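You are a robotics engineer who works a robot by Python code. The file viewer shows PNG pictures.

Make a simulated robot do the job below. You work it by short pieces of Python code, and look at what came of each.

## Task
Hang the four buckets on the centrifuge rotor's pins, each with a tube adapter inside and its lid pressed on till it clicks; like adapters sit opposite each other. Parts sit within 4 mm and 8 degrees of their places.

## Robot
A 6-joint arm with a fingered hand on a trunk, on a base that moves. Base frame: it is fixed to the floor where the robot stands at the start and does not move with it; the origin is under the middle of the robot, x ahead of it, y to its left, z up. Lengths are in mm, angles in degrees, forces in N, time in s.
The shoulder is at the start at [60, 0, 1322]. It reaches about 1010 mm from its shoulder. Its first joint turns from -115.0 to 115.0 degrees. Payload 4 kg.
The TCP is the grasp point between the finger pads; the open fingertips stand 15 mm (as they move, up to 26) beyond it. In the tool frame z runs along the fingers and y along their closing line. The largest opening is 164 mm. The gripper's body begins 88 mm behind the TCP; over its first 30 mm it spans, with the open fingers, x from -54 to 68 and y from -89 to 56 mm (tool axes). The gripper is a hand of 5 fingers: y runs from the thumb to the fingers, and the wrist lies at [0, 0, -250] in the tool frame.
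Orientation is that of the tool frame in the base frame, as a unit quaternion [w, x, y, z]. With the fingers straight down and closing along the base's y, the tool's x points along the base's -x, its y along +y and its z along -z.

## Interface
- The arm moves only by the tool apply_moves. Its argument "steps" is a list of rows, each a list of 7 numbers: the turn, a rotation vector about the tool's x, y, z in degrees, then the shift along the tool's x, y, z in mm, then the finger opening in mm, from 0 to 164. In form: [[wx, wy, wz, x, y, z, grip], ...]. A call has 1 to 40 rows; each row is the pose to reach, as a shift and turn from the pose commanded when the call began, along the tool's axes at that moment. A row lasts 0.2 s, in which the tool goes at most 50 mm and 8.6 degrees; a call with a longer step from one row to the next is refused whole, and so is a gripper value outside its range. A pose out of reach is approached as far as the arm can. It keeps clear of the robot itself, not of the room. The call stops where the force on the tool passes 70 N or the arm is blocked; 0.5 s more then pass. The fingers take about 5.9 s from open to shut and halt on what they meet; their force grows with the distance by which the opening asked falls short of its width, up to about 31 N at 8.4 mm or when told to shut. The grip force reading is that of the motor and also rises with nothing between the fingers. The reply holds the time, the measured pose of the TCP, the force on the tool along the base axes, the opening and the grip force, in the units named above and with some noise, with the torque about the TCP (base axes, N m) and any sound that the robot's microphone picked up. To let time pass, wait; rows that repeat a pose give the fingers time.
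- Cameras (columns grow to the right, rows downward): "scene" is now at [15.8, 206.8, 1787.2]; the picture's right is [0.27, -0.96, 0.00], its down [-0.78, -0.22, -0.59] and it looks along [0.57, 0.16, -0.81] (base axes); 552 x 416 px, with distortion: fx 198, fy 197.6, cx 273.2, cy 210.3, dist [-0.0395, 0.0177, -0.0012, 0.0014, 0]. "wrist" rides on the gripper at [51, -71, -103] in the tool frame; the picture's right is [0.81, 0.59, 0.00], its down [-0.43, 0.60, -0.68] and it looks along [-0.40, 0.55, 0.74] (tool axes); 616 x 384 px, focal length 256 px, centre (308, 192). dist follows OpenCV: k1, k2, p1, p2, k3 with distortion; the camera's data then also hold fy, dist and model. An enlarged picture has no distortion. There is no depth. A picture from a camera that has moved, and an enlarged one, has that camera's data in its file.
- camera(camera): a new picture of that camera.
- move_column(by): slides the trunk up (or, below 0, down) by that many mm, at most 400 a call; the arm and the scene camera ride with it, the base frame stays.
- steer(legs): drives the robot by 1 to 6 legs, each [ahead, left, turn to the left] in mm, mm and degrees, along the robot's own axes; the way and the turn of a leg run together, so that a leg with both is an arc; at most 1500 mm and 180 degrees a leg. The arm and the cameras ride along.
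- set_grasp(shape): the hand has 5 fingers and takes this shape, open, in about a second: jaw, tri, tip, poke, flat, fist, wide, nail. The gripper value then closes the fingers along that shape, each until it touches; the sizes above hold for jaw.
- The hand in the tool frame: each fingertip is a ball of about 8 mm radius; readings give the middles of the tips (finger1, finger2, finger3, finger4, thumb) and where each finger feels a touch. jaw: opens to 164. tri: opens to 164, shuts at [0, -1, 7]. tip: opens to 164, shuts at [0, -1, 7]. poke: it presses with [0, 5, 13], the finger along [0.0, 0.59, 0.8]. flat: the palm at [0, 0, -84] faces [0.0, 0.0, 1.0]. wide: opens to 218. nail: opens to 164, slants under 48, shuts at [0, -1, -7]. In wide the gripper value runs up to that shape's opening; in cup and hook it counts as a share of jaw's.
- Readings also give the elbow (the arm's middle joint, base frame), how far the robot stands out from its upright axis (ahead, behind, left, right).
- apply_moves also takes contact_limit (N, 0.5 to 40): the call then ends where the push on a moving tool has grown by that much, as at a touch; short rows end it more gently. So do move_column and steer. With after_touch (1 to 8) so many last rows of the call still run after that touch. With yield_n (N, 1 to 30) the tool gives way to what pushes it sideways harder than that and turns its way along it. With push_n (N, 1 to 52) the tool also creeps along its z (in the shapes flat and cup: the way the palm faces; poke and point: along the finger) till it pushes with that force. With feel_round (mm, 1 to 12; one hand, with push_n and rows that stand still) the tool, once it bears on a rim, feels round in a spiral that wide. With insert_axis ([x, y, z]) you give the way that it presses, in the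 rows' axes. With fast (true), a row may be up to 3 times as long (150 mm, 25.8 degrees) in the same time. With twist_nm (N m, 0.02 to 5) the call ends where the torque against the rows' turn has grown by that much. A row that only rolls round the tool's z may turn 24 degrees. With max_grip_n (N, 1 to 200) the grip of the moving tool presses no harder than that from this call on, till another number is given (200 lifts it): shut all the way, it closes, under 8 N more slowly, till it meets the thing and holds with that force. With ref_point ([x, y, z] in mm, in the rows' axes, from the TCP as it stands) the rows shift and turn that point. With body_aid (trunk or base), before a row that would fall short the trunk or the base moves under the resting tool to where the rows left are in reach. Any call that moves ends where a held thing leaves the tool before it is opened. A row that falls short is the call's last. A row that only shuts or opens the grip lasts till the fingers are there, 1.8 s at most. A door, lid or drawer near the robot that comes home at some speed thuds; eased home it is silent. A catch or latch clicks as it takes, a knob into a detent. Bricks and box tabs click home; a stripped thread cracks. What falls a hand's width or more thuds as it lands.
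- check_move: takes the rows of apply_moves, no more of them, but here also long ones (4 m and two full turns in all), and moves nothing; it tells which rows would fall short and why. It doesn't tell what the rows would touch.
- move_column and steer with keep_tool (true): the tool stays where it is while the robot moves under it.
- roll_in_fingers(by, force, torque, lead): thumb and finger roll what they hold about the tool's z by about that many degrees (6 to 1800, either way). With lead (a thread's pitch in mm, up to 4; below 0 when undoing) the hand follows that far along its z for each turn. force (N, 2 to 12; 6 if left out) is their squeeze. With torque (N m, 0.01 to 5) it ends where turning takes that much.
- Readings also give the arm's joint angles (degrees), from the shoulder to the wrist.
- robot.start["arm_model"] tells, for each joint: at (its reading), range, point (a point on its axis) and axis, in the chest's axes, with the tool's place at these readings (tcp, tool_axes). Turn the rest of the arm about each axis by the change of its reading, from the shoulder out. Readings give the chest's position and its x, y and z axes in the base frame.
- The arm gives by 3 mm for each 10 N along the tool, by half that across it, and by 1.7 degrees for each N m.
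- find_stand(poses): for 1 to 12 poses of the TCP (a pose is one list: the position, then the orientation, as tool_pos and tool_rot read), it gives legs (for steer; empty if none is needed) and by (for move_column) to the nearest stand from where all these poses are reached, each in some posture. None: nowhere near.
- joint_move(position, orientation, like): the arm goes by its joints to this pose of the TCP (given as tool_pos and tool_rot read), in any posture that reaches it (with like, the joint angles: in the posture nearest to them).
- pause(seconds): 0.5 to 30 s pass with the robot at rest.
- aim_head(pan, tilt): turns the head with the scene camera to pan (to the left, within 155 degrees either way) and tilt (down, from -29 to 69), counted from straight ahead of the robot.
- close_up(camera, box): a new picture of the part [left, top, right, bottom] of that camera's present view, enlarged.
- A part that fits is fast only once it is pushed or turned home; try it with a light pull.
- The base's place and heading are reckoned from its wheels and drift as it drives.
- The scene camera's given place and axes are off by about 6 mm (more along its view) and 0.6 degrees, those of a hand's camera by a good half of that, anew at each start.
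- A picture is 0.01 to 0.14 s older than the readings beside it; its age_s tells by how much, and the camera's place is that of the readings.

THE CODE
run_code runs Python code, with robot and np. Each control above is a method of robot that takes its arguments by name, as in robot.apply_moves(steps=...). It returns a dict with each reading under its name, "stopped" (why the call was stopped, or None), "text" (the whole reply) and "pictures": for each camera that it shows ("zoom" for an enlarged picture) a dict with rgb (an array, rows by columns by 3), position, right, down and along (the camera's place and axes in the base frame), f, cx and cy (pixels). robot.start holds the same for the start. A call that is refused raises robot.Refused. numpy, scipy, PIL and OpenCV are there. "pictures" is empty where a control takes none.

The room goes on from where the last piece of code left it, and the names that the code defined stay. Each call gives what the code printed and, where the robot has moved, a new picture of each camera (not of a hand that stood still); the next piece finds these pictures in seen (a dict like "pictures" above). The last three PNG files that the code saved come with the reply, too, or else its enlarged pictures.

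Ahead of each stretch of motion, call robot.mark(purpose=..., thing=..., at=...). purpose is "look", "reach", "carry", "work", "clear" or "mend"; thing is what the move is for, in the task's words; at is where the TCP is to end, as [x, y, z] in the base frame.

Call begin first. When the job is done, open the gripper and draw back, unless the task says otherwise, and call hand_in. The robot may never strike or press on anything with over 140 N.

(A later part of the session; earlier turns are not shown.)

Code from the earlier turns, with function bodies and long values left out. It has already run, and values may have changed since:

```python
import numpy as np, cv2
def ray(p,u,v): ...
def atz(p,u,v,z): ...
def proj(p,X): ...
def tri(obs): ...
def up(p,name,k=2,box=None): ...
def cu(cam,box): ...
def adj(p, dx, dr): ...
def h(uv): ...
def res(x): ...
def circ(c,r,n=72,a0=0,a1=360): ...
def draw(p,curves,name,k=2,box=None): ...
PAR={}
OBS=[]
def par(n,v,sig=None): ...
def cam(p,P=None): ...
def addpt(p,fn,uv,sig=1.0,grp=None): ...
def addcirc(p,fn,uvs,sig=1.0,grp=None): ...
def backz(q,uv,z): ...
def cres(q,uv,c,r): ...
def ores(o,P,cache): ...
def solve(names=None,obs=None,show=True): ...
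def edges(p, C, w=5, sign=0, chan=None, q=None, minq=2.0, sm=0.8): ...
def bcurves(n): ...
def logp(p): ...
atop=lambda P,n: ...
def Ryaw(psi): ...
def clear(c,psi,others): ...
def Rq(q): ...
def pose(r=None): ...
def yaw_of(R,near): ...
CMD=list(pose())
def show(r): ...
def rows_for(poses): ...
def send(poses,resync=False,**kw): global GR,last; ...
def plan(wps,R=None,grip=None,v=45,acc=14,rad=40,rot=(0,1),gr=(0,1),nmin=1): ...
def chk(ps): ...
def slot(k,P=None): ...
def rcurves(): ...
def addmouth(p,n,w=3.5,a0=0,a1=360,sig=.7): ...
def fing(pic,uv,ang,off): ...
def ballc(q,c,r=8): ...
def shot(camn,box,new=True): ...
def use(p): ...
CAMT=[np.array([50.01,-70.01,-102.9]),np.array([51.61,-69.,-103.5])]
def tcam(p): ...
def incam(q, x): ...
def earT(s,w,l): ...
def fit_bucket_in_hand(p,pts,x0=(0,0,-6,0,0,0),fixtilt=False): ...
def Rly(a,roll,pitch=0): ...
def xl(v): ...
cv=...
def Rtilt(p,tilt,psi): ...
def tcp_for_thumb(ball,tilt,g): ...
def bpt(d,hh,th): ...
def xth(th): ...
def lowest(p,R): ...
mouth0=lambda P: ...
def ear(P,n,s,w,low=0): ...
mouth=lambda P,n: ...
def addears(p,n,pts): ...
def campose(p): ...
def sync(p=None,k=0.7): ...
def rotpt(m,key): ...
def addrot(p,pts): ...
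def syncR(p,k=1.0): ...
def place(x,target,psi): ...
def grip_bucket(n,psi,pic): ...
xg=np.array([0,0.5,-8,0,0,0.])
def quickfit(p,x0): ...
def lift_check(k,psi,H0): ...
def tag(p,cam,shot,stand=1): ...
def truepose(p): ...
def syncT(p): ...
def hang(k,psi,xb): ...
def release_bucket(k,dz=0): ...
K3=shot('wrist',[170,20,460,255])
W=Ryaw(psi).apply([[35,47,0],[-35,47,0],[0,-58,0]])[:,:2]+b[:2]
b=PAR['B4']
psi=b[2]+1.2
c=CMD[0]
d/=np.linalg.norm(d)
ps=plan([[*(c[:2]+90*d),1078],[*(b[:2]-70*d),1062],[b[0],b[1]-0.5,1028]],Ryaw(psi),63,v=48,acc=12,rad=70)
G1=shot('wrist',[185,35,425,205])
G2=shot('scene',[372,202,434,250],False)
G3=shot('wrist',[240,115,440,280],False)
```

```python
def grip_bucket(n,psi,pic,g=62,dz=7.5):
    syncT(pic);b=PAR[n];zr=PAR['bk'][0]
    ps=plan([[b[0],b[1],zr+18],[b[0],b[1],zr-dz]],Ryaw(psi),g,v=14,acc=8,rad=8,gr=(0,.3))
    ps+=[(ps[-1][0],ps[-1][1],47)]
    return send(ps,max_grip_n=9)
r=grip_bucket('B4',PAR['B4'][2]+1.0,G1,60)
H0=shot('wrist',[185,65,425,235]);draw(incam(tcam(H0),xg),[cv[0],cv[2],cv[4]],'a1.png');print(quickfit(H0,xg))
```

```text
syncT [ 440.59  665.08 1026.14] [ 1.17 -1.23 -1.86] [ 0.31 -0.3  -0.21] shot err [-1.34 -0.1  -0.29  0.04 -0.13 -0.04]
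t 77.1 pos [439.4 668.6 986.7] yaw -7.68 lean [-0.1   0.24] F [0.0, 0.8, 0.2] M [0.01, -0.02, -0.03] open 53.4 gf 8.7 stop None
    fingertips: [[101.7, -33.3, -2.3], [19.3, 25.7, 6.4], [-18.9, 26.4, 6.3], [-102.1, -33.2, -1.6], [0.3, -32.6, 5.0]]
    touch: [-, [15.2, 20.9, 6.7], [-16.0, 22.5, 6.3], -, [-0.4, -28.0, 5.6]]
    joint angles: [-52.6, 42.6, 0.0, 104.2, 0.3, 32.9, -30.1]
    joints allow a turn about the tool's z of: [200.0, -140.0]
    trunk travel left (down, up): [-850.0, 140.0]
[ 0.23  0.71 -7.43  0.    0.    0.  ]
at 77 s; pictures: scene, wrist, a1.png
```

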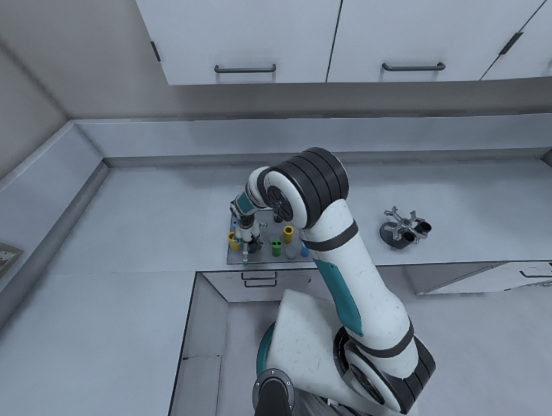

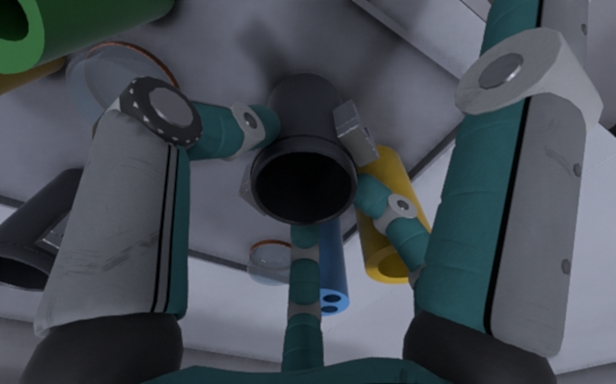

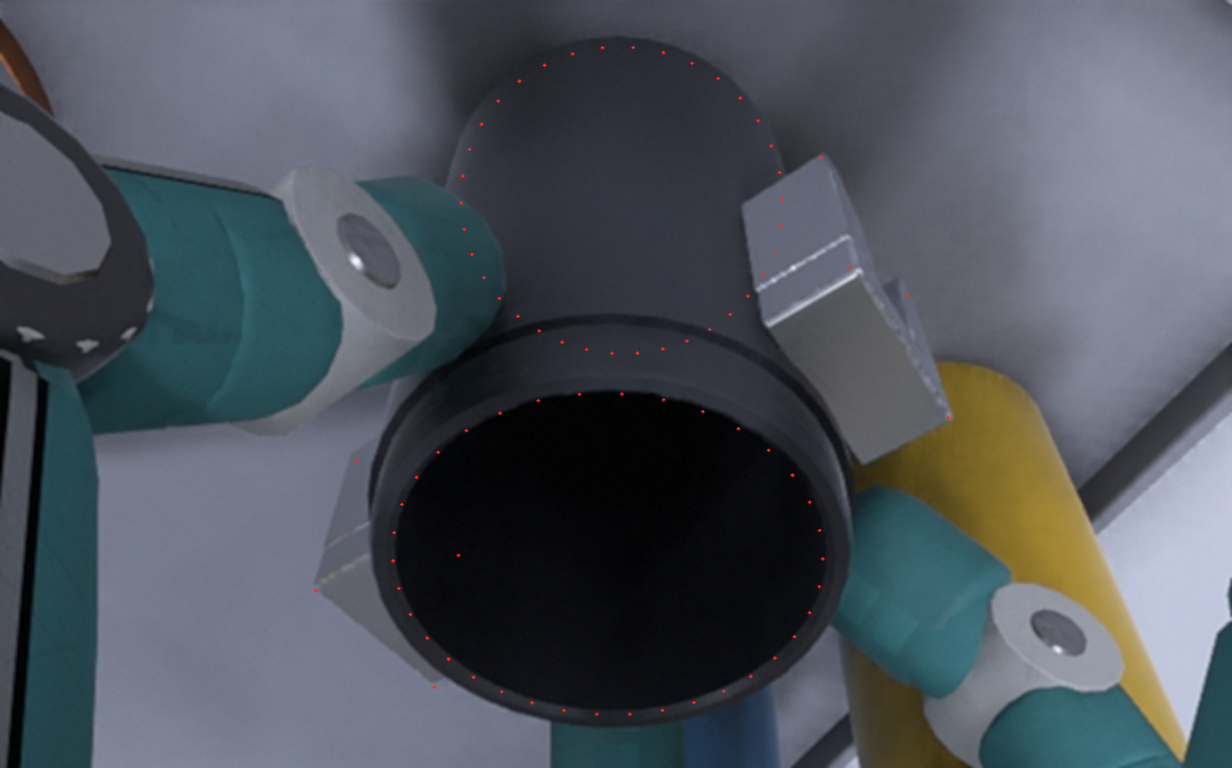

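```python
s=slot(1);psi=PAR['rot'][2]-180;c=CMD[0]
robot.mark(purpose='carry',thing='bucket',at=[s[0],s[1],s[2]+11])
ps=plan([[c[0],c[1],1122],[s[0],s[1],1122],[s[0],s[1],1103]],Ryaw(psi),47,v=34,acc=8,rad=[42,19],rot=(.06,.97));print(len(ps),[round(yaw_of(R,-100)) for _,R,_ in ps])
r=send(ps)
E2=shot('wrist',[170,0,460,235]);x1=quickfit(E2,xg)
draw(cam(E2),rcurves(),'a1.png');draw(incam(tcam(E2),x1),[cv[0],cv[2],cv[4]],'a2.png')
```

```text
27 [-8, -8, -8, -13, -22, -30, -38, -47, -55, -63, -72, -80, -88, -97, -105, -113, -122, -130, -138, -146, -155, -163, -171, -178, -182, -182, -182]
t 83.4 pos [ 701.4   78.2 1099.6] yaw -182.06 lean [0.01 0.34] F [-0.3, 0.6, -1.7] M [0.01, 0.03, -0.01] open 52.0 gf 8.7 stop None
    fingertips: [[91.0, -29.7, 5.2], [17.8, 25.9, 5.8], [-19.6, 25.6, 6.3], [-94.9, -31.1, 2.7], [0.5, -32.3, 5.9]]
    touch: [-, [15.4, 21.0, 6.1], [-16.1, 21.0, 5.5], -, [-0.1, -28.0, 5.3]]
    joint angles: [16.7, 40.5, 0.0, 86.8, 0.5, 52.9, 75.0]
    joints allow a turn about the tool's z of: [90.0, -240.0]
    trunk travel left (down, up): [-850.0, 140.0]
at 83 s; pictures: scene, wrist, a1.png, a2.png
```

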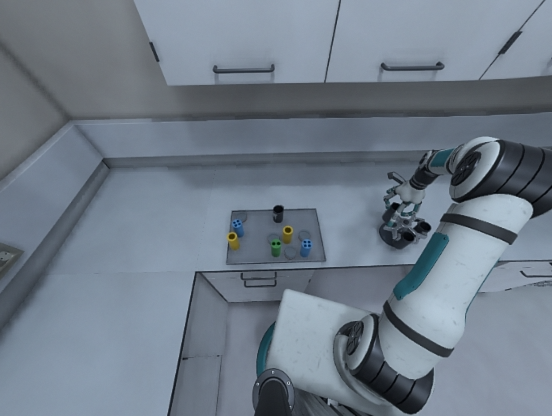

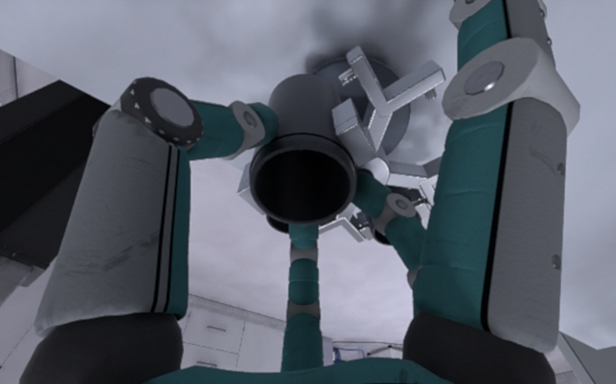

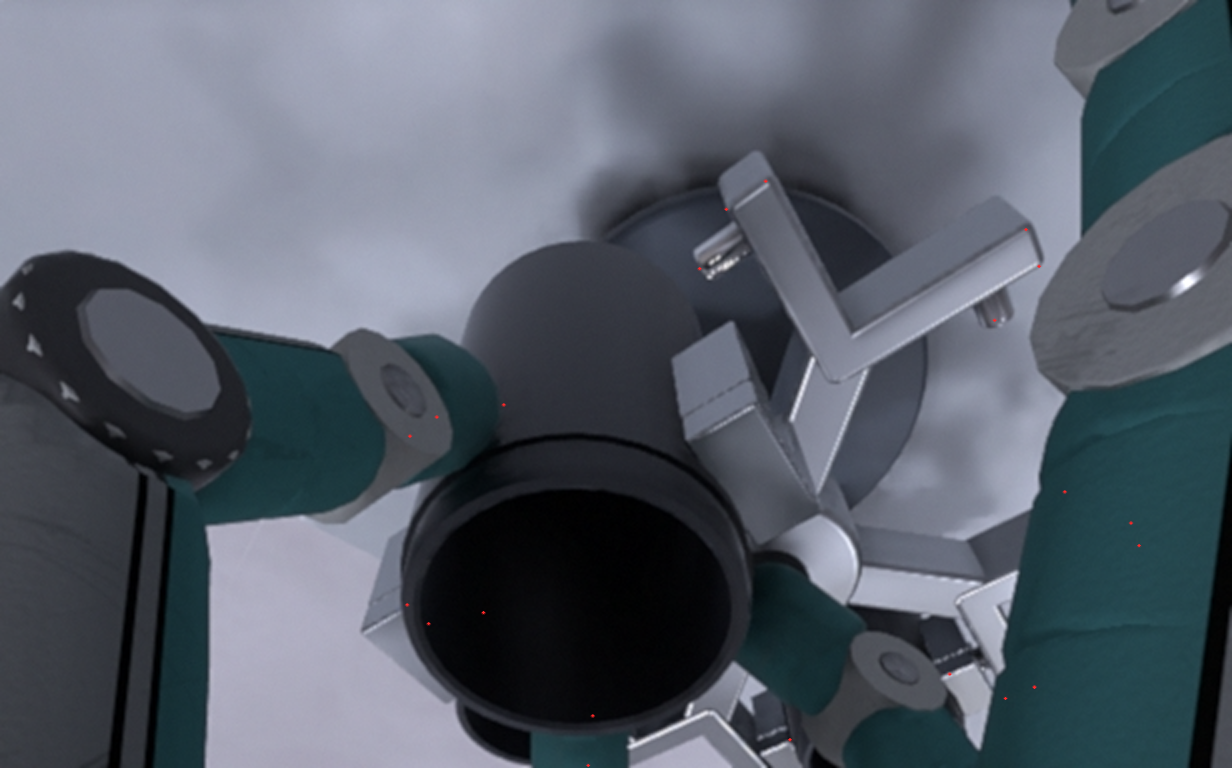

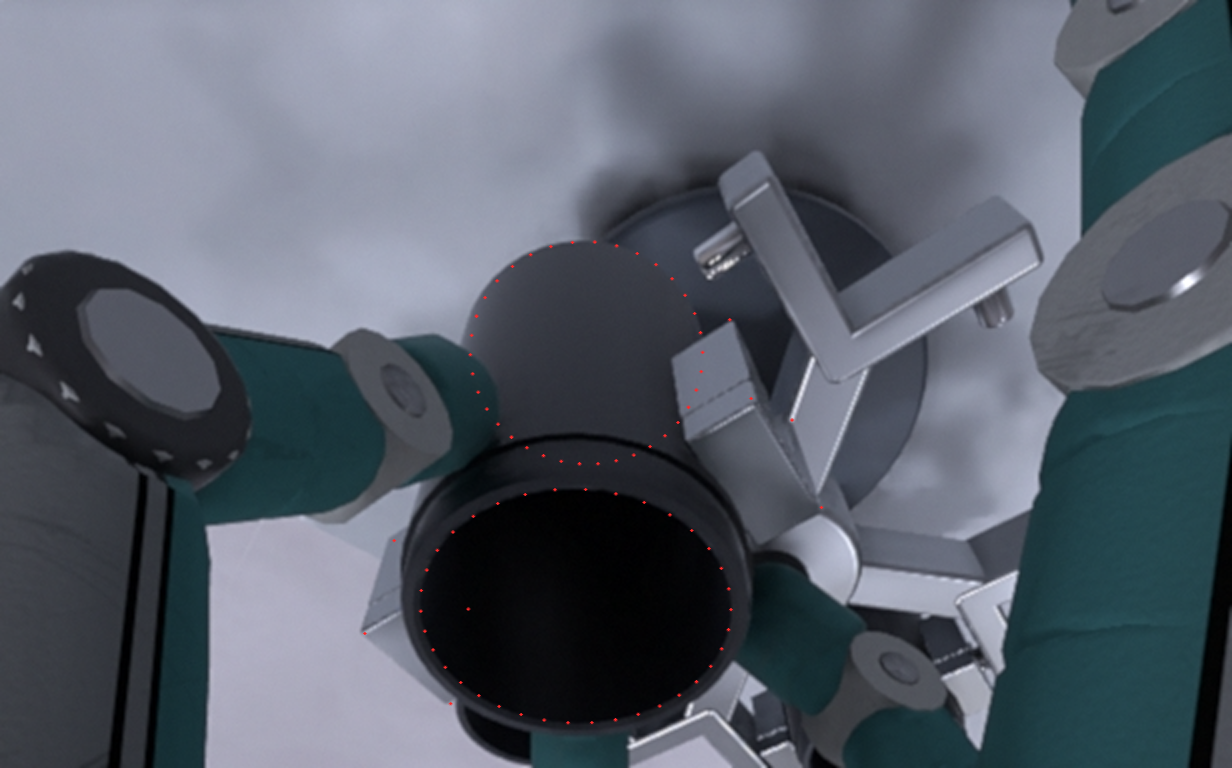

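```python
addrot(E2,{(1,-1,'p'):(701,264),(1,-1,'i'):(730,209),(1,-1,'o'):(771,178),(0,1,'o'):(1030,225),(0,1,'i'):(1044,263),(0,1,'p'):(997,319),(0,1,'d'):(854,336),(0,1,'c'):(832,383),(3,1,'c'):(956,600),(2,1,'c'):(710,708)})
solve()
xb=fit_bucket_in_hand(E2,{(1,-1,0):(756,403),(1,1,0):(822,513),(1,-1,1):(734,321),(-1,-1,0):(361,631),(-1,1,0):(447,703)},x0=x1)
syncT(E2)
r=hang(1,PAR['rot'][2]-180,xb)
E4=shot('wrist',[170,40,460,275]);draw(cam(E4),rcurves(),'a1.png')
```

```text
eS [ 1.52  5.69  6.29 -0.15 -0.13  0.06] +- [1.18 1.53 1.02 0.09 0.08 0.06]
eW [ 3.1   0.8   5.32  0.4  -0.42 -0.49] +- [0.39 0.7  0.76 0.08 0.07 0.07]
odo [ 1.06 -1.09 -0.1 ] +- [0.64 0.78 0.07]
rot [ 700.98   -0.59   -2.08 1005.64   78.1    28.54   40.09    8.95   88.14 1014.87 1024.83] +- [0.37 0.34 0.06 1.02 0.15 0.13 0.09 0.1  0.12 1.01 1.12]
bk [993.61  22.8   36.72  10.62  10.72  37.07] +- [0.98 0.04 0.08 0.06 0.11 0.29]
B1 [598.86 685.66  -1.23] +- [0.45 0.48 0.19]
B2 [639.28 586.35 -19.41] +- [0.44 0.42 0.24]
B3 [654.57 469.73 119.54] +- [0.41 0.37 0.22]
B4 [439.46 667.31  -8.78] +- [0.46 0.49 0.23]
ad [1002.59   22.5 ] +- [1.1  0.04]
Y1 [432.53 745.87] +- [0.55 0.6 ]
U1 [503.37 749.47] +- [0.57 0.6 ]
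Y2 [530.88 513.46] +- [0.49 0.4 ]
G [451.52 547.95] +- [0.46 0.44]
U2 [485.86 417.98] +- [0.45 0.37]
tn2 [0.27 0.17 0.18] +- [0.48 0.47 0.59]
B0 [657.66 243.05 -59.89  -3.04] +- [0.57 0.54 0.24 0.6 ]
in hand [ 0.07 -0.28 -7.22  0.44 -0.32  1.5  87.06] rms 0.41
syncT [ 701.83   78.64 1099.5 ] [-1.78  1.05 -3.5 ] [ 0.33 -0.15 -0.06] shot err [-0.33  0.17 -0.08 -0.06 -0.06  0.01]
[ 703.78   77.13 1018.72]
t 87.6 pos [ 703.7   75.4 1020.1] yaw -181.03 lean [ 0.11 -0.57] F [-1.1, 1.2, -0.8] M [-0.03, -0.02, -0.03] open 51.9 gf 8.3 stop stopped in row 5: the force on the tool changed by as much as was asked; the commanded pose now lies on the row's line, as far along as the tool got
    fingertips: [[91.0, -29.7, 5.2], [18.3, 25.6, 6.3], [-19.3, 26.1, 5.8], [-94.9, -31.1, 2.7], [0.5, -32.3, 5.9]]
    touch: [-, [16.1, 21.3, 6.5], [-16.1, 20.8, 6.0], -, [-0.3, -27.8, 6.0]]
    joint angles: [16.5, 48.5, 0.0, 86.1, -0.7, 45.1, 75.0]
    joints allow a turn about the tool's z of: [90.0, -240.0]
    trunk travel left (down, up): [-850.0, 140.0]
    stopped in row 5: the force on the tool changed by as much as was asked; the commanded pose now lies on the row's line, as far along as the tool got
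at 88 s; pictures: scene, wrist, a1.png
```

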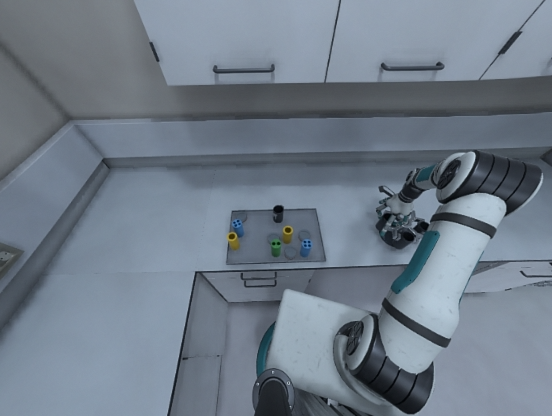

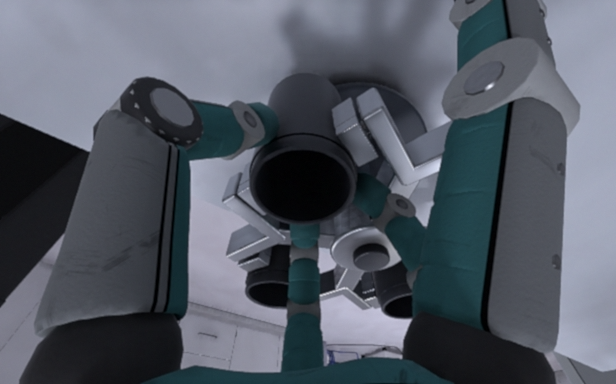

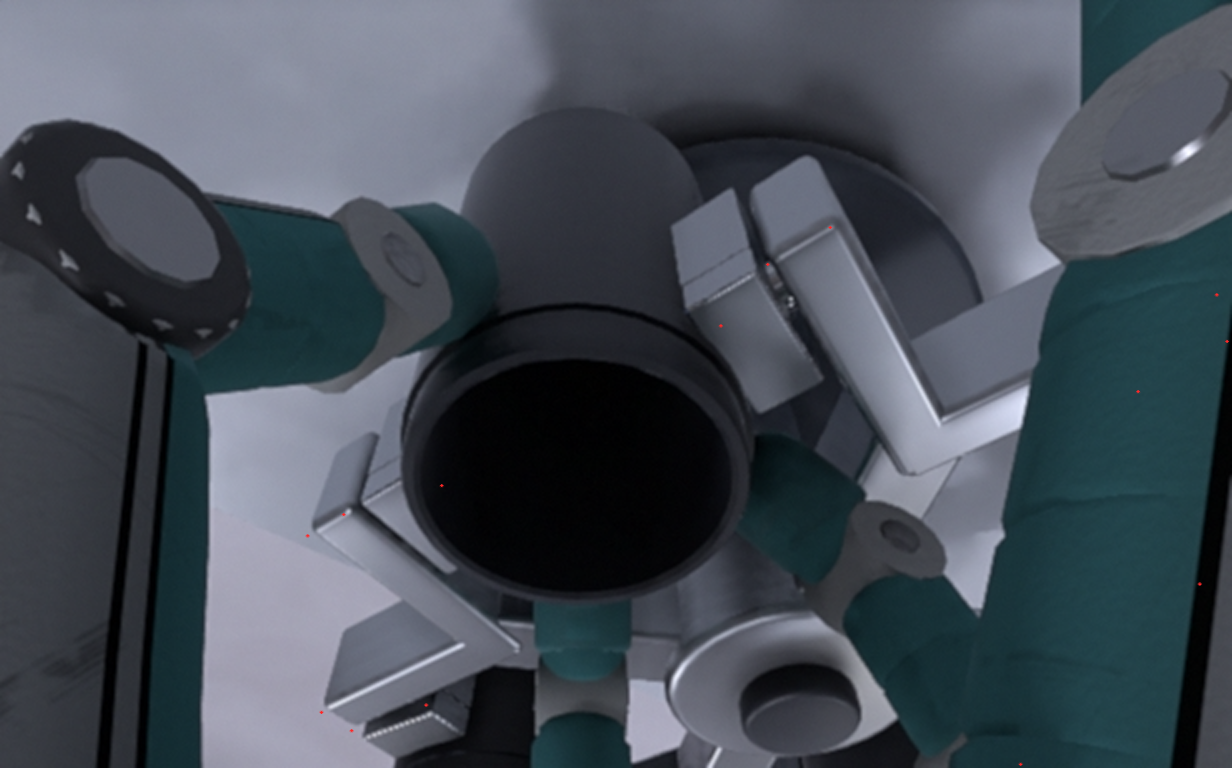

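```python
r=release_bucket(1,2.2)
K1=shot('wrist',[170,20,460,255])
draw(cam(K1),rcurves()+[circ(slot(1)+[0,0,18.8],22.8,36)],'a1.png')
b=PAR['B2'];psi=b[2]-180
robot.mark(purpose='reach',thing='bucket',at=[b[0],b[1],986])
syncR(K1,.6);c=CMD[0]
d=np.array([b[0]-c[0],b[1]-c[1]]);d/=np.linalg.norm(d)
ps=plan([[*(c[:2]+90*d),1072],[*(b[:2]-70*d),1060],[b[0],b[1],1028]],Ryaw(psi),66,v=48,acc=12,rad=70);print(len(ps))
r=send(ps)
G1=shot('wrist',[185,35,425,205]);G2=shot('scene',[372,202,434,250],False)
draw(cam(G1),bcurves('B2')[:2],'a2.png');draw(cam(G2),rcurves()+[circ(slot(k)+[0,0,18.8],22.8,36) for k in (1,2,3)],'a3.png')
```

```text
t 89.8 pos [ 703.2   76.5 1059.5] yaw -181.03 lean [ 0.22 -0.57] F [0.7, 0.2, -0.1] M [0.0, 0.0, -0.01] open 73.3 gf 0.0 stop None
    fingertips: [[113.6, -36.5, -11.0], [25.9, 36.1, 6.0], [-26.2, 34.9, 6.6], [-112.2, -36.8, -11.3], [-0.6, -44.0, 6.2]]
    joint angles: [16.5, 44.3, 0.0, 86.8, -0.6, 48.5, 74.9]
    joints allow a turn about the tool's z of: [90.0, -240.0]
    trunk travel left (down, up): [-850.0, 140.0]
sync [ 0.1   1.39 -0.42] [-0.01  0.06  0.03]
15
t 94.0 pos [ 636.7  584.2 1028.1] yaw -199.11 lean [0.02 0.11] F [-0.4, -0.2, -0.4] M [0.0, 0.01, -0.03] open 65.9 gf 0.1 stop None
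    fingertips: [[112.9, -35.6, -10.9], [23.8, 33.9, 6.8], [-24.3, 33.0, 7.1], [-111.7, -37.3, -9.9], [0.2, -41.4, 6.5]]
    joint angles: [-32.8, 48.2, 0.0, 84.9, 0.2, 46.7, 141.8]
    joints allow a turn about the tool's z of: [30.0, -310.0]
    trunk travel left (down, up): [-850.0, 140.0]
at 94 s; pictures: scene, wrist, a1.png, a2.png, a3.png
```

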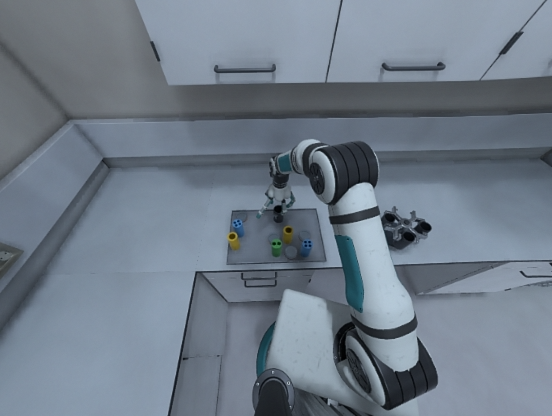

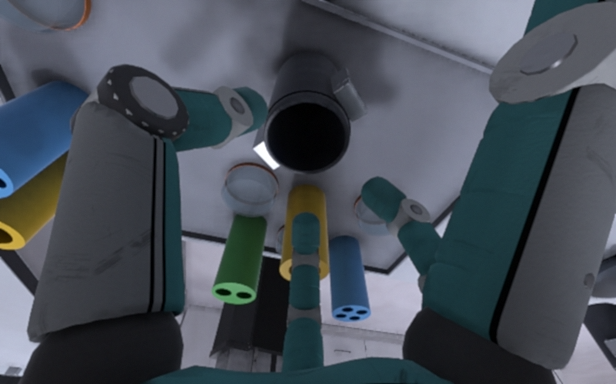

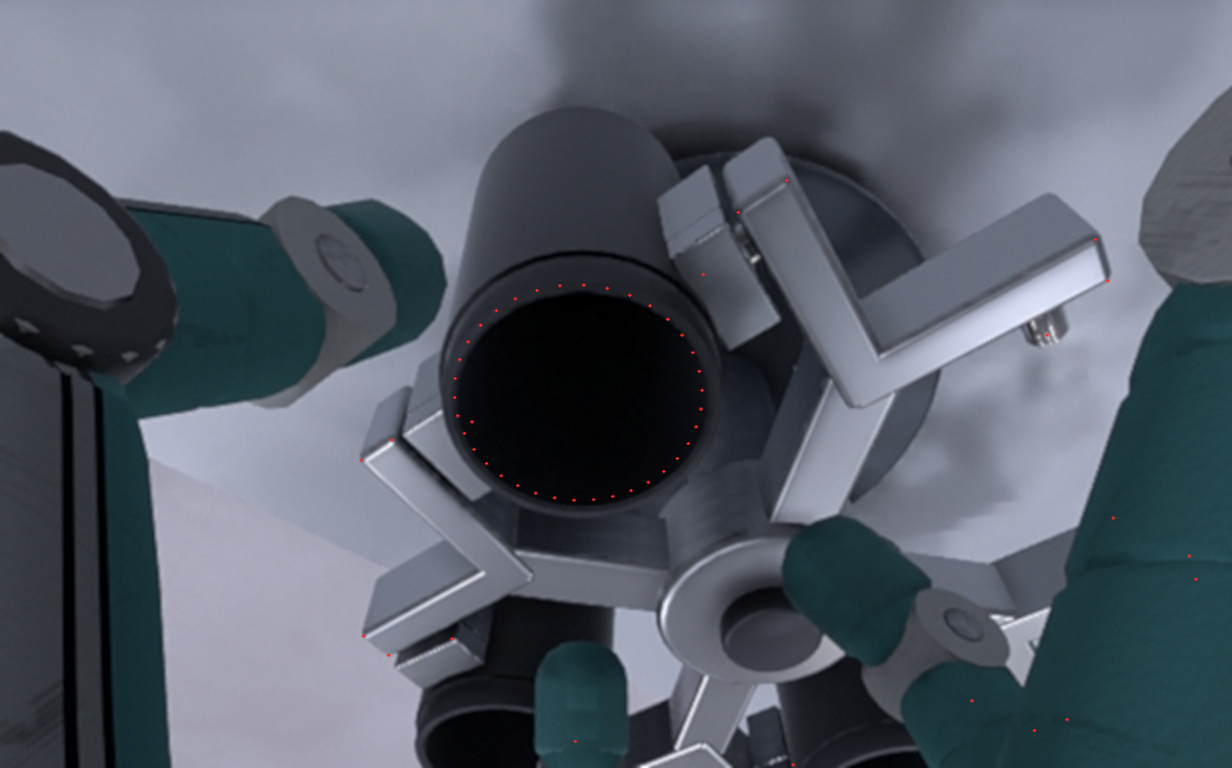

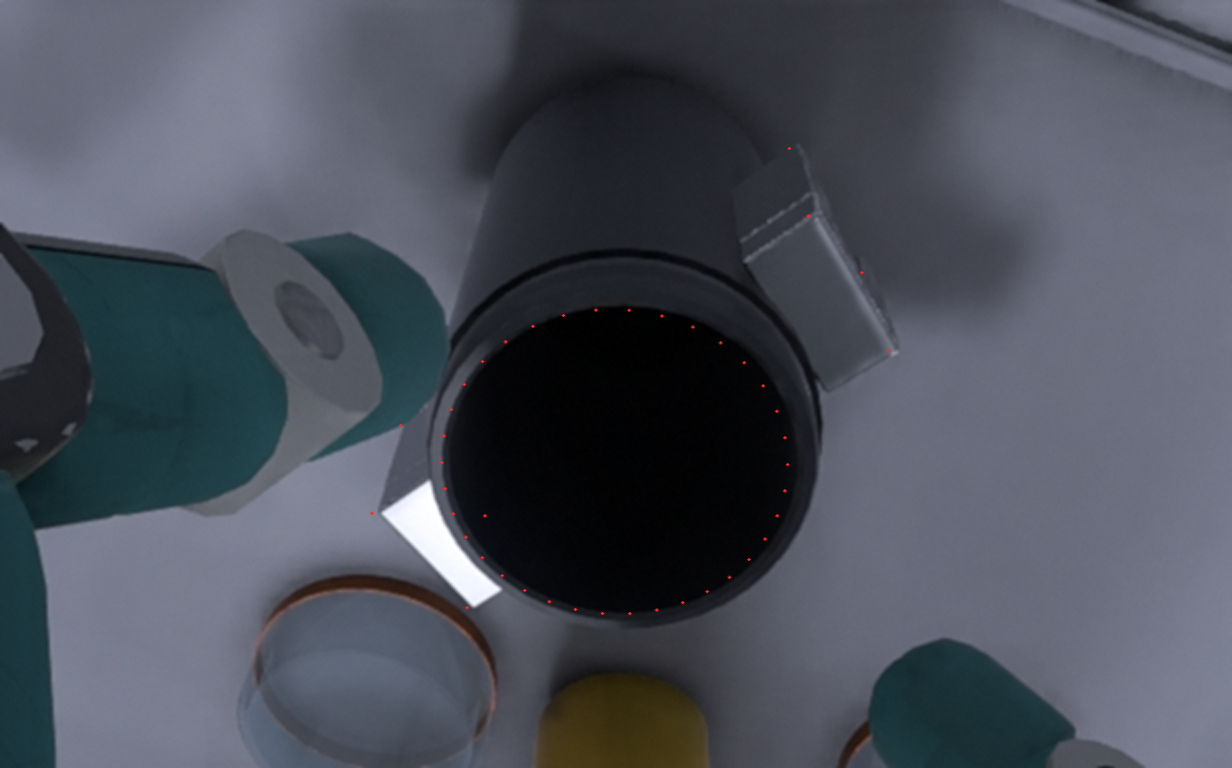

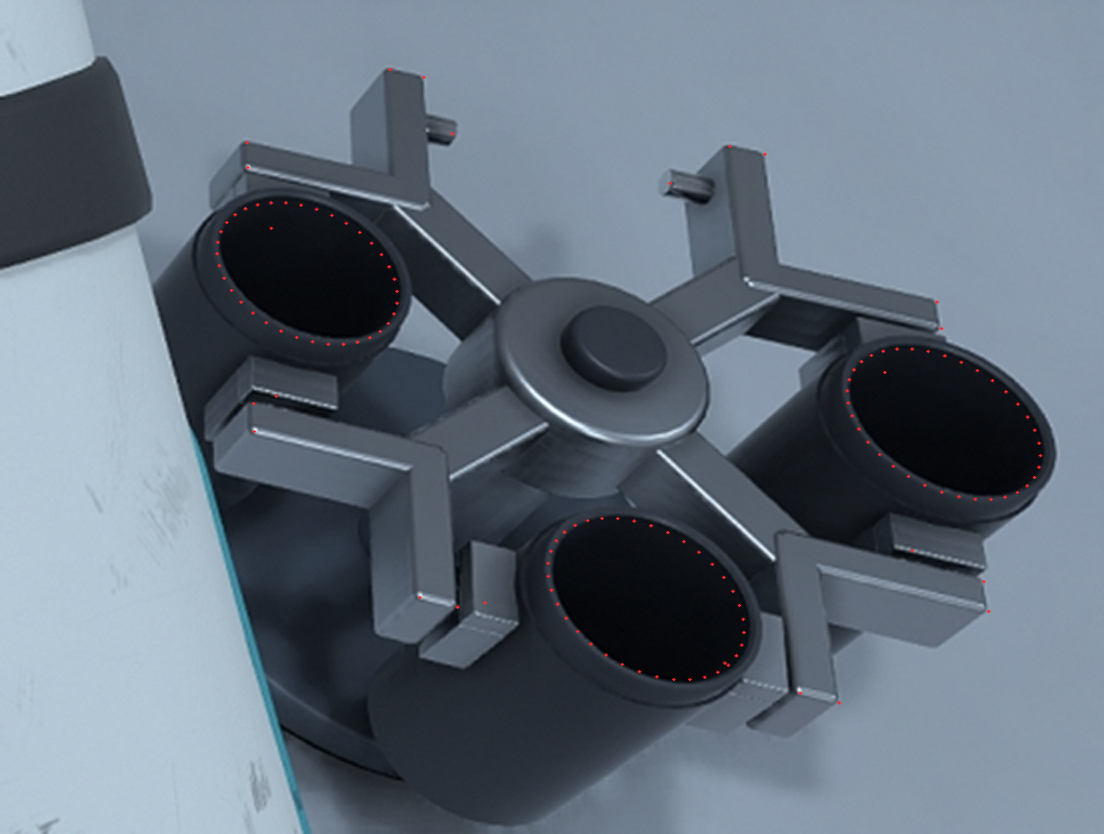

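```python
use(G1);G3=use(shot('wrist',[190,155,410,330],False))
addears(G1,'B2',{(1,1,0):(819,213),(1,-1,0):(899,352),(1,1,1):(798,144),(-1,1,0):(381,513),(-1,-1,0):(474,608)})
solve(['B2',G1['shot']],show=False);addmouth(G1,'B2',3)
solve()
r=grip_bucket('B2',PAR['B2'][2]-180,G1,62,8)
H0=shot('wrist',[185,65,425,235]);x0=quickfit(H0,xg);print(x0)
draw(cam(G3),[circ(*atop(PAR,n),36) for n in('Y2','U2','G')],'a3.png')
if np.linalg.norm(x0[:2])<2 and x0[2]<-6 and r['grip_force']>7:
    s=slot(0);psi=PAR['rot'][2]-270;c=CMD[0]
    robot.mark(purpose='carry',thing='bucket',at=[s[0],s[1],s[2]+11])
    ps=plan([[c[0],c[1],1045],[730,200,1124],[s[0],s[1],1124],[s[0],s[1],1104]],Ryaw(psi),47,v=34,acc=8,rad=[35,80,19],rot=(.1,.95));print(len(ps));chk(ps)
    r=send(ps)
    E2=shot('wrist',[170,0,460,235]);x1=quickfit(E2,xg)
    draw(cam(E2),rcurves(),'a1.png');draw(incam(tcam(E2),x1),[cv[0],cv[2],cv[4]],'a2.png')
```

```text
eS [ 1.64  5.65  6.47 -0.15 -0.12  0.08] +- [1.17 1.53 1.01 0.09 0.08 0.06]
eW [ 2.91  0.8   5.46  0.4  -0.43 -0.48] +- [0.35 0.69 0.73 0.07 0.07 0.07]
odo [ 0.95 -1.03 -0.1 ] +- [0.63 0.77 0.07]
rot [ 701.02   -0.73   -2.09 1005.58   78.09   28.53   40.09    8.95   88.13 1014.8  1024.77] +- [0.35 0.32 0.06 1.01 0.15 0.13 0.09 0.1  0.12 1.   1.12]
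bk [993.52  22.81  36.72  10.63  10.66  37.1 ] +- [0.95 0.04 0.07 0.06 0.11 0.28]
B1 [599.18 685.56  -1.25] +- [0.36 0.38 0.19]
B2 [639.59 586.22 -19.43] +- [0.33 0.33 0.18]
B3 [654.82 469.6  119.51] +- [0.31 0.29 0.22]
B4 [439.76 667.25  -8.8 ] +- [0.4  0.41 0.23]
ad [1002.53   22.5 ] +- [1.07 0.04]
Y1 [432.86 745.81] +- [0.49 0.51]
U1 [503.7  749.39] +- [0.51 0.51]
Y2 [531.13 513.35] +- [0.43 0.34]
G [451.78 547.87] +- [0.41 0.38]
U2 [486.07 417.89] +- [0.41 0.33]
tn2 [0.5  0.05 0.19] +- [0.47 0.45 0.6 ]
B0 [657.76 242.84 -59.91  -3.08] +- [0.53 0.52 0.24 0.58]
syncT [ 636.66  585.23 1028.14] [-2.62 -1.12  0.14] [ 0.11 -0.09 -0.26] shot err [-0.49 -0.02  0.33  0.01 -0.07 -0.02]
t 97.0 pos [639.1 584.8 984.6] yaw -199.11 lean [0.02 0.11] F [0.5, -0.4, 0.9] M [-0.02, -0.04, 0.04] open 51.9 gf 8.9 stop None
    fingertips: [[102.5, -33.8, -2.3], [18.7, 26.7, 5.7], [-19.0, 26.0, 6.0], [-98.0, -31.1, 2.0], [-0.3, -31.6, 5.8]]
    touch: [-, [16.2, 21.5, 6.1], [-15.0, 21.7, 5.3], -, [0.1, -26.9, 6.5]]
    joint angles: [-32.8, 53.1, 0.0, 83.1, 0.2, 43.6, 141.7]
    joints allow a turn about the tool's z of: [30.0, -310.0]
    trunk travel left (down, up): [-850.0, 140.0]
[ 0.57  0.21 -8.66  0.    0.    0.  ]
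24
every row is in reach
fingertips at the last pose, as now bent (base frame): [[805.0, -102.0, 1103.0], [750.0, -21.0, 1099.0], [753.0, 16.0, 1099.0], [813.0, 92.0, 1103.0], [810.0, -5.0, 1099.0]]
t 103.3 pos [ 777.9   -3.8 1104. ] yaw -272.27 lean [-0.   -0.16] F [0.2, 0.2, -2.4] M [-0.02, 0.0, -0.01] open 51.1 gf 9.3 stop None
    fingertips: [[89.4, -29.0, 5.0], [18.8, 26.4, 6.0], [-19.8, 26.2, 6.1], [-97.9, -32.2, 0.1], [0.5, -33.3, 6.5]]
    touch: [-, [16.3, 21.2, 5.7], [-16.1, 20.9, 6.3], -, [0.5, -26.7, 6.3]]
    joint angles: [21.1, 56.5, 0.0, 57.3, -0.1, 66.0, 161.2]
    joints allow a turn about the tool's z of: [10.0, -330.0]
    trunk travel left (down, up): [-850.0, 140.0]
at 103 s; pictures: scene, wrist, a3.png, a1.png, a2.png
```

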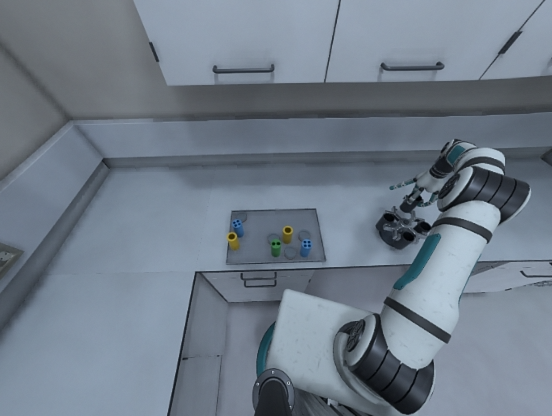

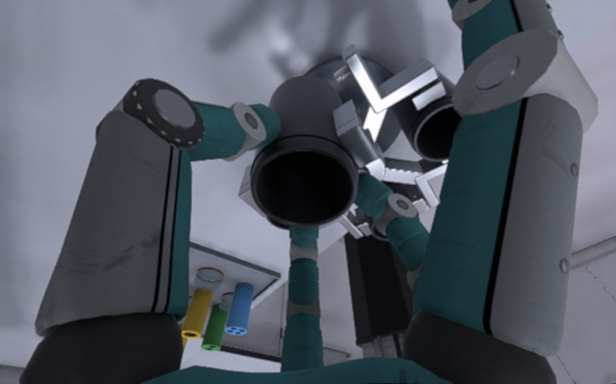

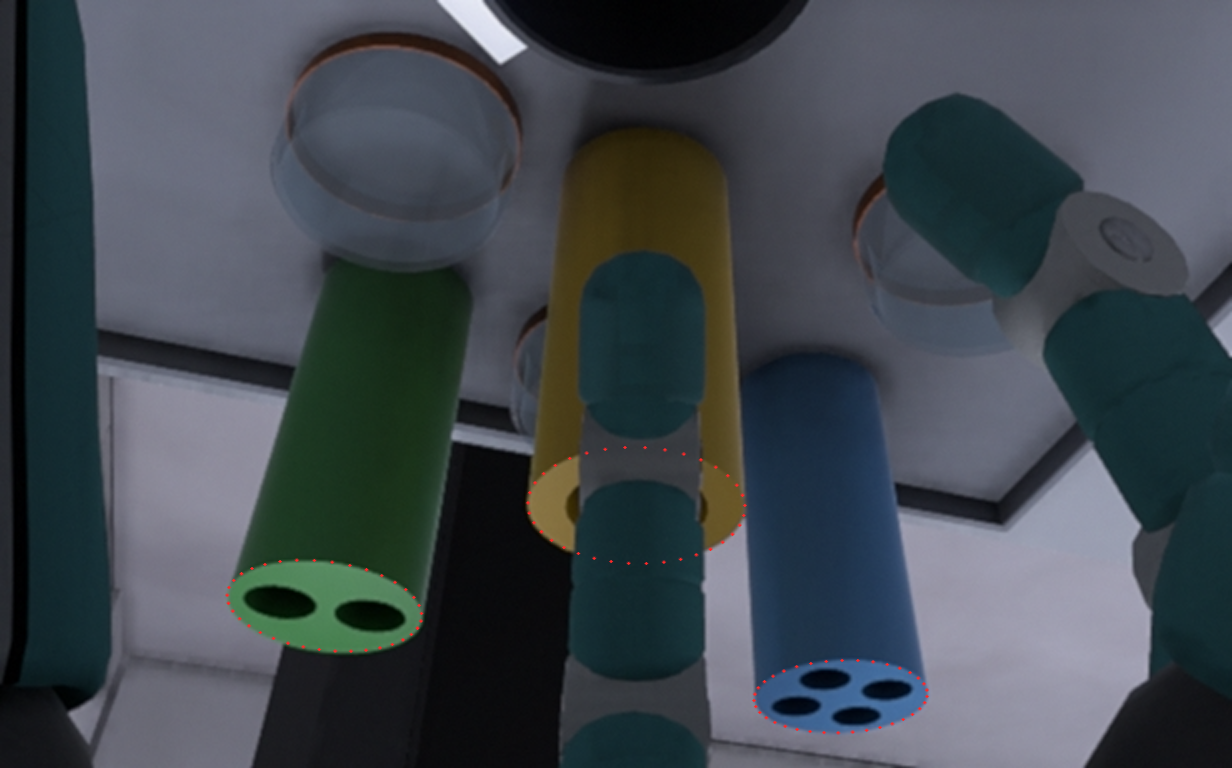

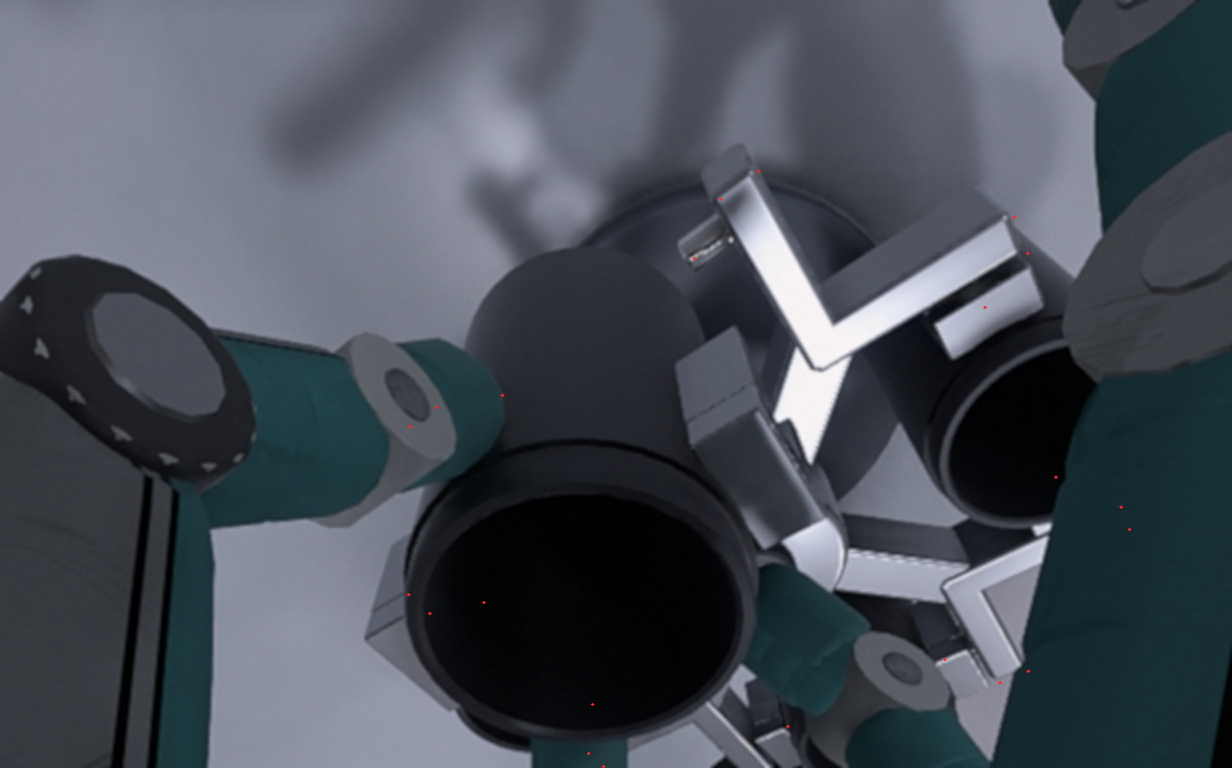

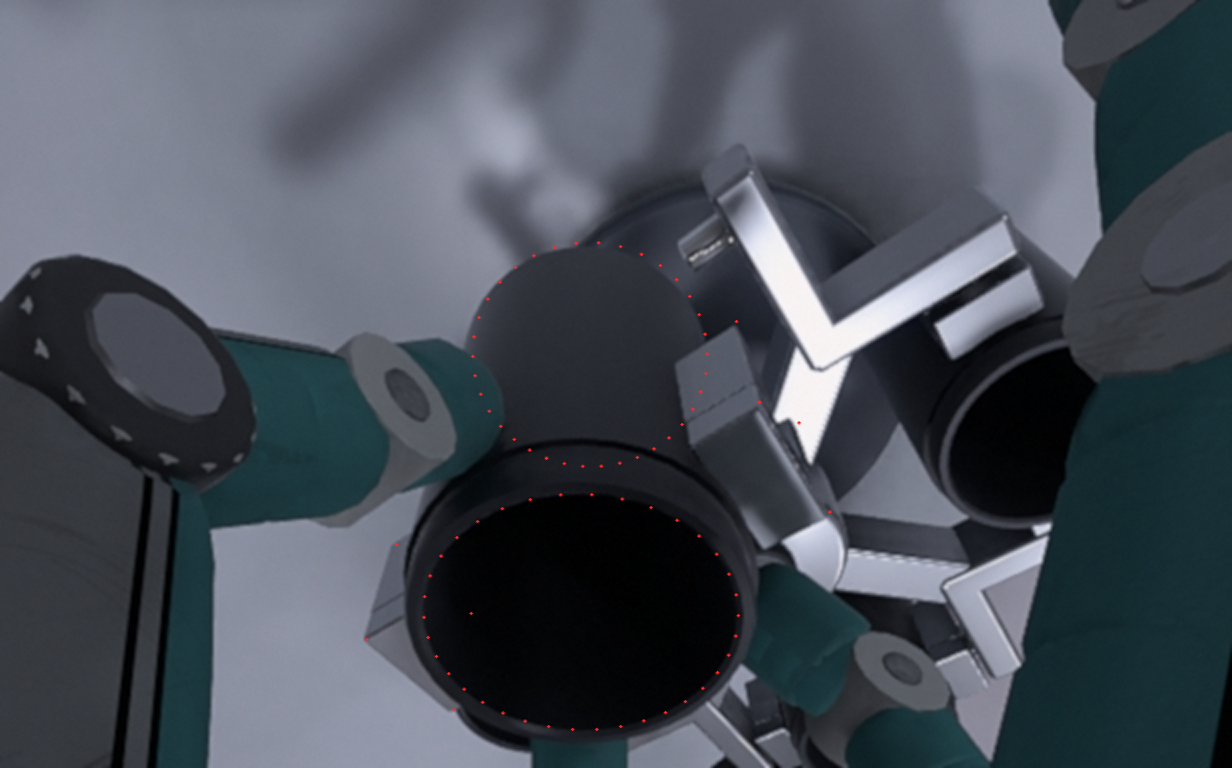

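```python
addrot(E2,{(0,-1,'p'):(686,256),(0,-1,'i'):(713,199),(0,-1,'o'):(753,170),(3,1,'o'):(1007,215),(3,1,'i'):(1020,251),(3,1,'d'):(834,323),(3,1,'c'):(816,371),(2,1,'c'):(942,585),(2,1,'i'):(995,679),(2,1,'o'):(1023,667)})
solve(show=False);print(PAR['rot'],PAR['eW'])
xb=fit_bucket_in_hand(E2,{(1,-1,0):(759,406),(1,1,0):(828,517),(1,-1,1):(737,324),(-1,-1,0):(364,638),(-1,1,0):(450,711)},x0=x1)
syncT(E2)
r=hang(0,PAR['rot'][2]-270,xb)
E4=shot('wrist',[170,40,460,275]);draw(cam(E4),rcurves(),'a1.png')
```

```text
[ 701.12   -0.57   -2.08 1005.49   78.1    28.52   40.1     8.93   88.11 1014.71 1024.68] [ 2.99  0.8   5.48  0.4  -0.42 -0.47]
in hand [ 0.69 -0.05 -8.45  0.14 -0.71  1.08 87.06] rms 0.46
syncT [ 778.96   -2.98 1104.26] [-0.1   0.6   0.26] [-0.1   0.26  0.16] shot err [ 0.51  0.25 -0.39 -0.05  0.07  0.1 ]
[ 779.11   -2.81 1017.33]
t 107.3 pos [ 777.9   -2.  1018.6] yaw -270.97 lean [ 0.08 -0.57] F [1.7, -1.4, -0.5] M [0.0, 0.03, -0.04] open 50.5 gf 8.8 stop None
    fingertips: [[89.4, -29.0, 5.0], [18.8, 26.4, 6.0], [-18.6, 26.4, 7.3], [-97.9, -32.2, 0.1], [0.5, -33.3, 6.5]]
    touch: [-, [16.0, 21.0, 5.7], [-16.0, 21.0, 6.7], -, [1.3, -27.2, 6.0]]
    joint angles: [20.9, 63.3, 0.0, 57.6, -0.6, 58.6, 160.4]
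    joints allow a turn about the tool's z of: [10.0, -330.0]
    trunk travel left (down, up): [-850.0, 140.0]
at 108 s; pictures: scene, wrist, a1.png
```

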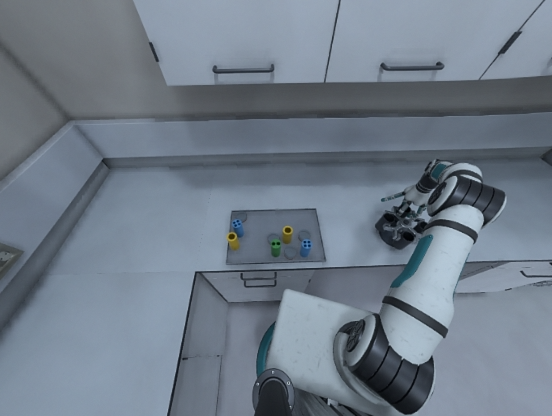

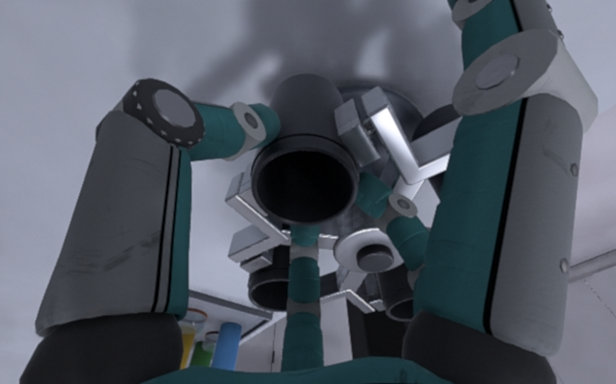

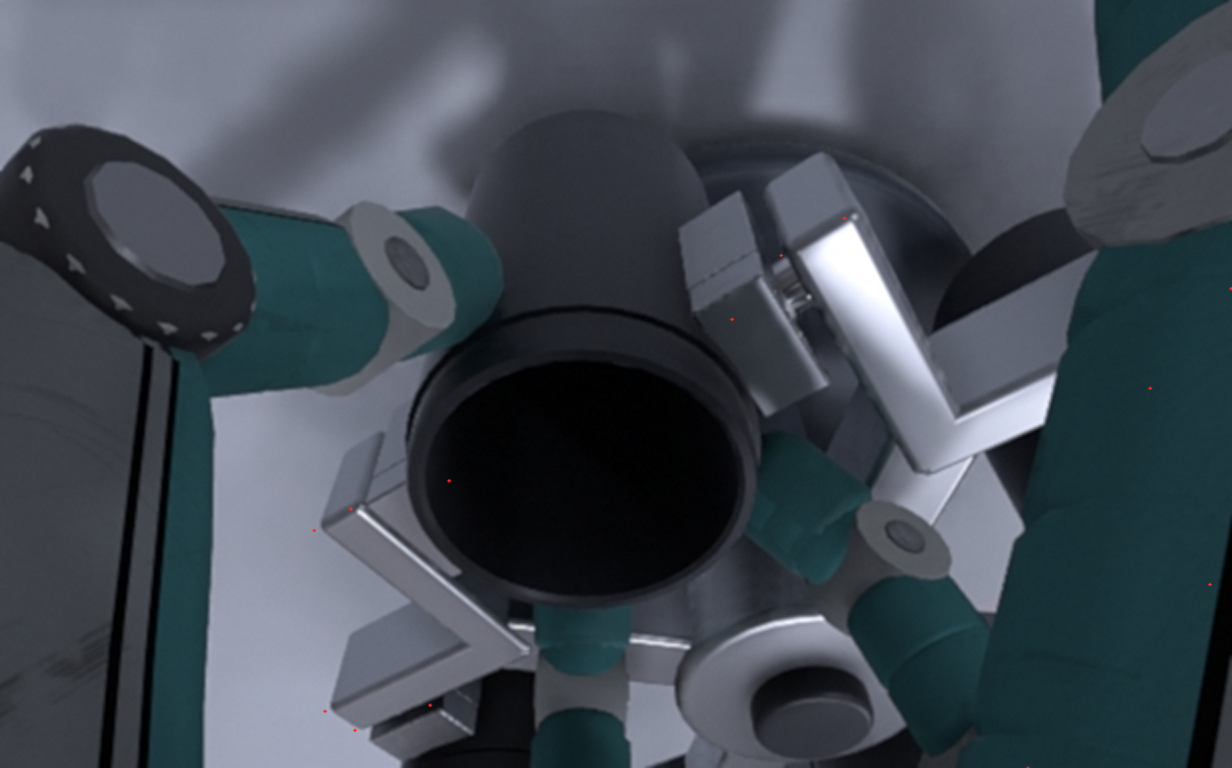

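```python
p,R=CMD;p=p+[0.8,-1.6,-2.2];out=np.array([1,0,0.])
robot.mark(purpose='clear',thing='bucket',at=[p[0],p[1],p[2]+46])
r=send([(p,R,47),(p+.2*out,R,53),(p+[0,0,.5]+.4*out,R,56),(p+[0,0,1.5]+.7*out,R,56),(p+[0,0,4]+.7*out,R,59),(p+[0,0,9]+.5*out,R,62),(p+[0,0,19],R,66),(p+[0,0,32],R,71),(p+[0,0,46],R,76)])
K0=shot('wrist',[170,20,460,255])
draw(cam(K0),rcurves()+[circ(slot(0)+[0,0,18.8],22.8,36)],'a1.png')
syncR(K0,.6)
a=PAR['U2'];PSI=-159
robot.mark(purpose='reach',thing='blue tube adapter',at=[a[0],a[1],1000])
last=robot.set_grasp(shape='jaw');GR=164
c=CMD[0];d=np.array([a[0]-c[0],a[1]-c[1]]);d/=np.linalg.norm(d)
ps=plan([[*(c[:2]+90*d),1075],[*(a[:2]-70*d),1062],[a[0],a[1],1034]],Ryaw(PSI),60,v=40,acc=10,rad=70,nmin=19);print(len(ps))
r=send(ps)
G1=shot('wrist',[185,35,425,205]);G2=shot('scene',[372,202,434,250],False)
draw(cam(G1),[circ(*atop(PAR,'U2'),36),circ([*PAR['U2'],906],22.5,36)],'a2.png');draw(cam(G2),rcurves()+[circ(slot(k)+[0,0,18.8],22.8,36) for k in (0,1,2,3)],'a3.png')
```

```text
t 110.2 pos [ 780.6   -3.8 1061.9] yaw -270.97 lean [ 0.08 -0.57] F [-0.4, 0.0, -0.8] M [0.0, 0.0, -0.03] open 76.4 gf 0.1 stop None
    fingertips: [[111.8, -35.8, -10.2], [26.7, 37.4, 6.2], [-27.0, 37.0, 6.3], [-110.4, -36.1, -9.5], [0.5, -46.7, 6.1]]
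    joint angles: [21.0, 60.0, 0.0, 57.2, -0.6, 62.4, 160.2]
    joints allow a turn about the tool's z of: [10.0, -330.0]
    trunk travel left (down, up): [-850.0, 140.0]
sync [0.16 1.3  0.94] [ 0.18 -0.16  0.01]
19
t 116.7 pos [ 484.3  416.9 1034.1] yaw -158.91 lean [ 0.02 -0.11] F [0.5, -0.5, -0.2] M [0.0, 0.01, 0.0] open 60.3 gf 0.0 stop None
    fingertips: [[35.9, -12.9, 5.4], [22.0, 30.0, 5.8], [-22.3, 30.1, 6.6], [-35.4, -11.6, 6.1], [-0.4, -37.8, 6.6]]
    joint angles: [-24.5, 24.1, 0.0, 129.2, -0.1, 26.6, 93.3]
    joints allow a turn about the tool's z of: [80.0, -260.0]
    trunk travel left (down, up): [-850.0, 140.0]
at 117 s; pictures: scene, wrist, a1.png, a2.png, a3.png
```

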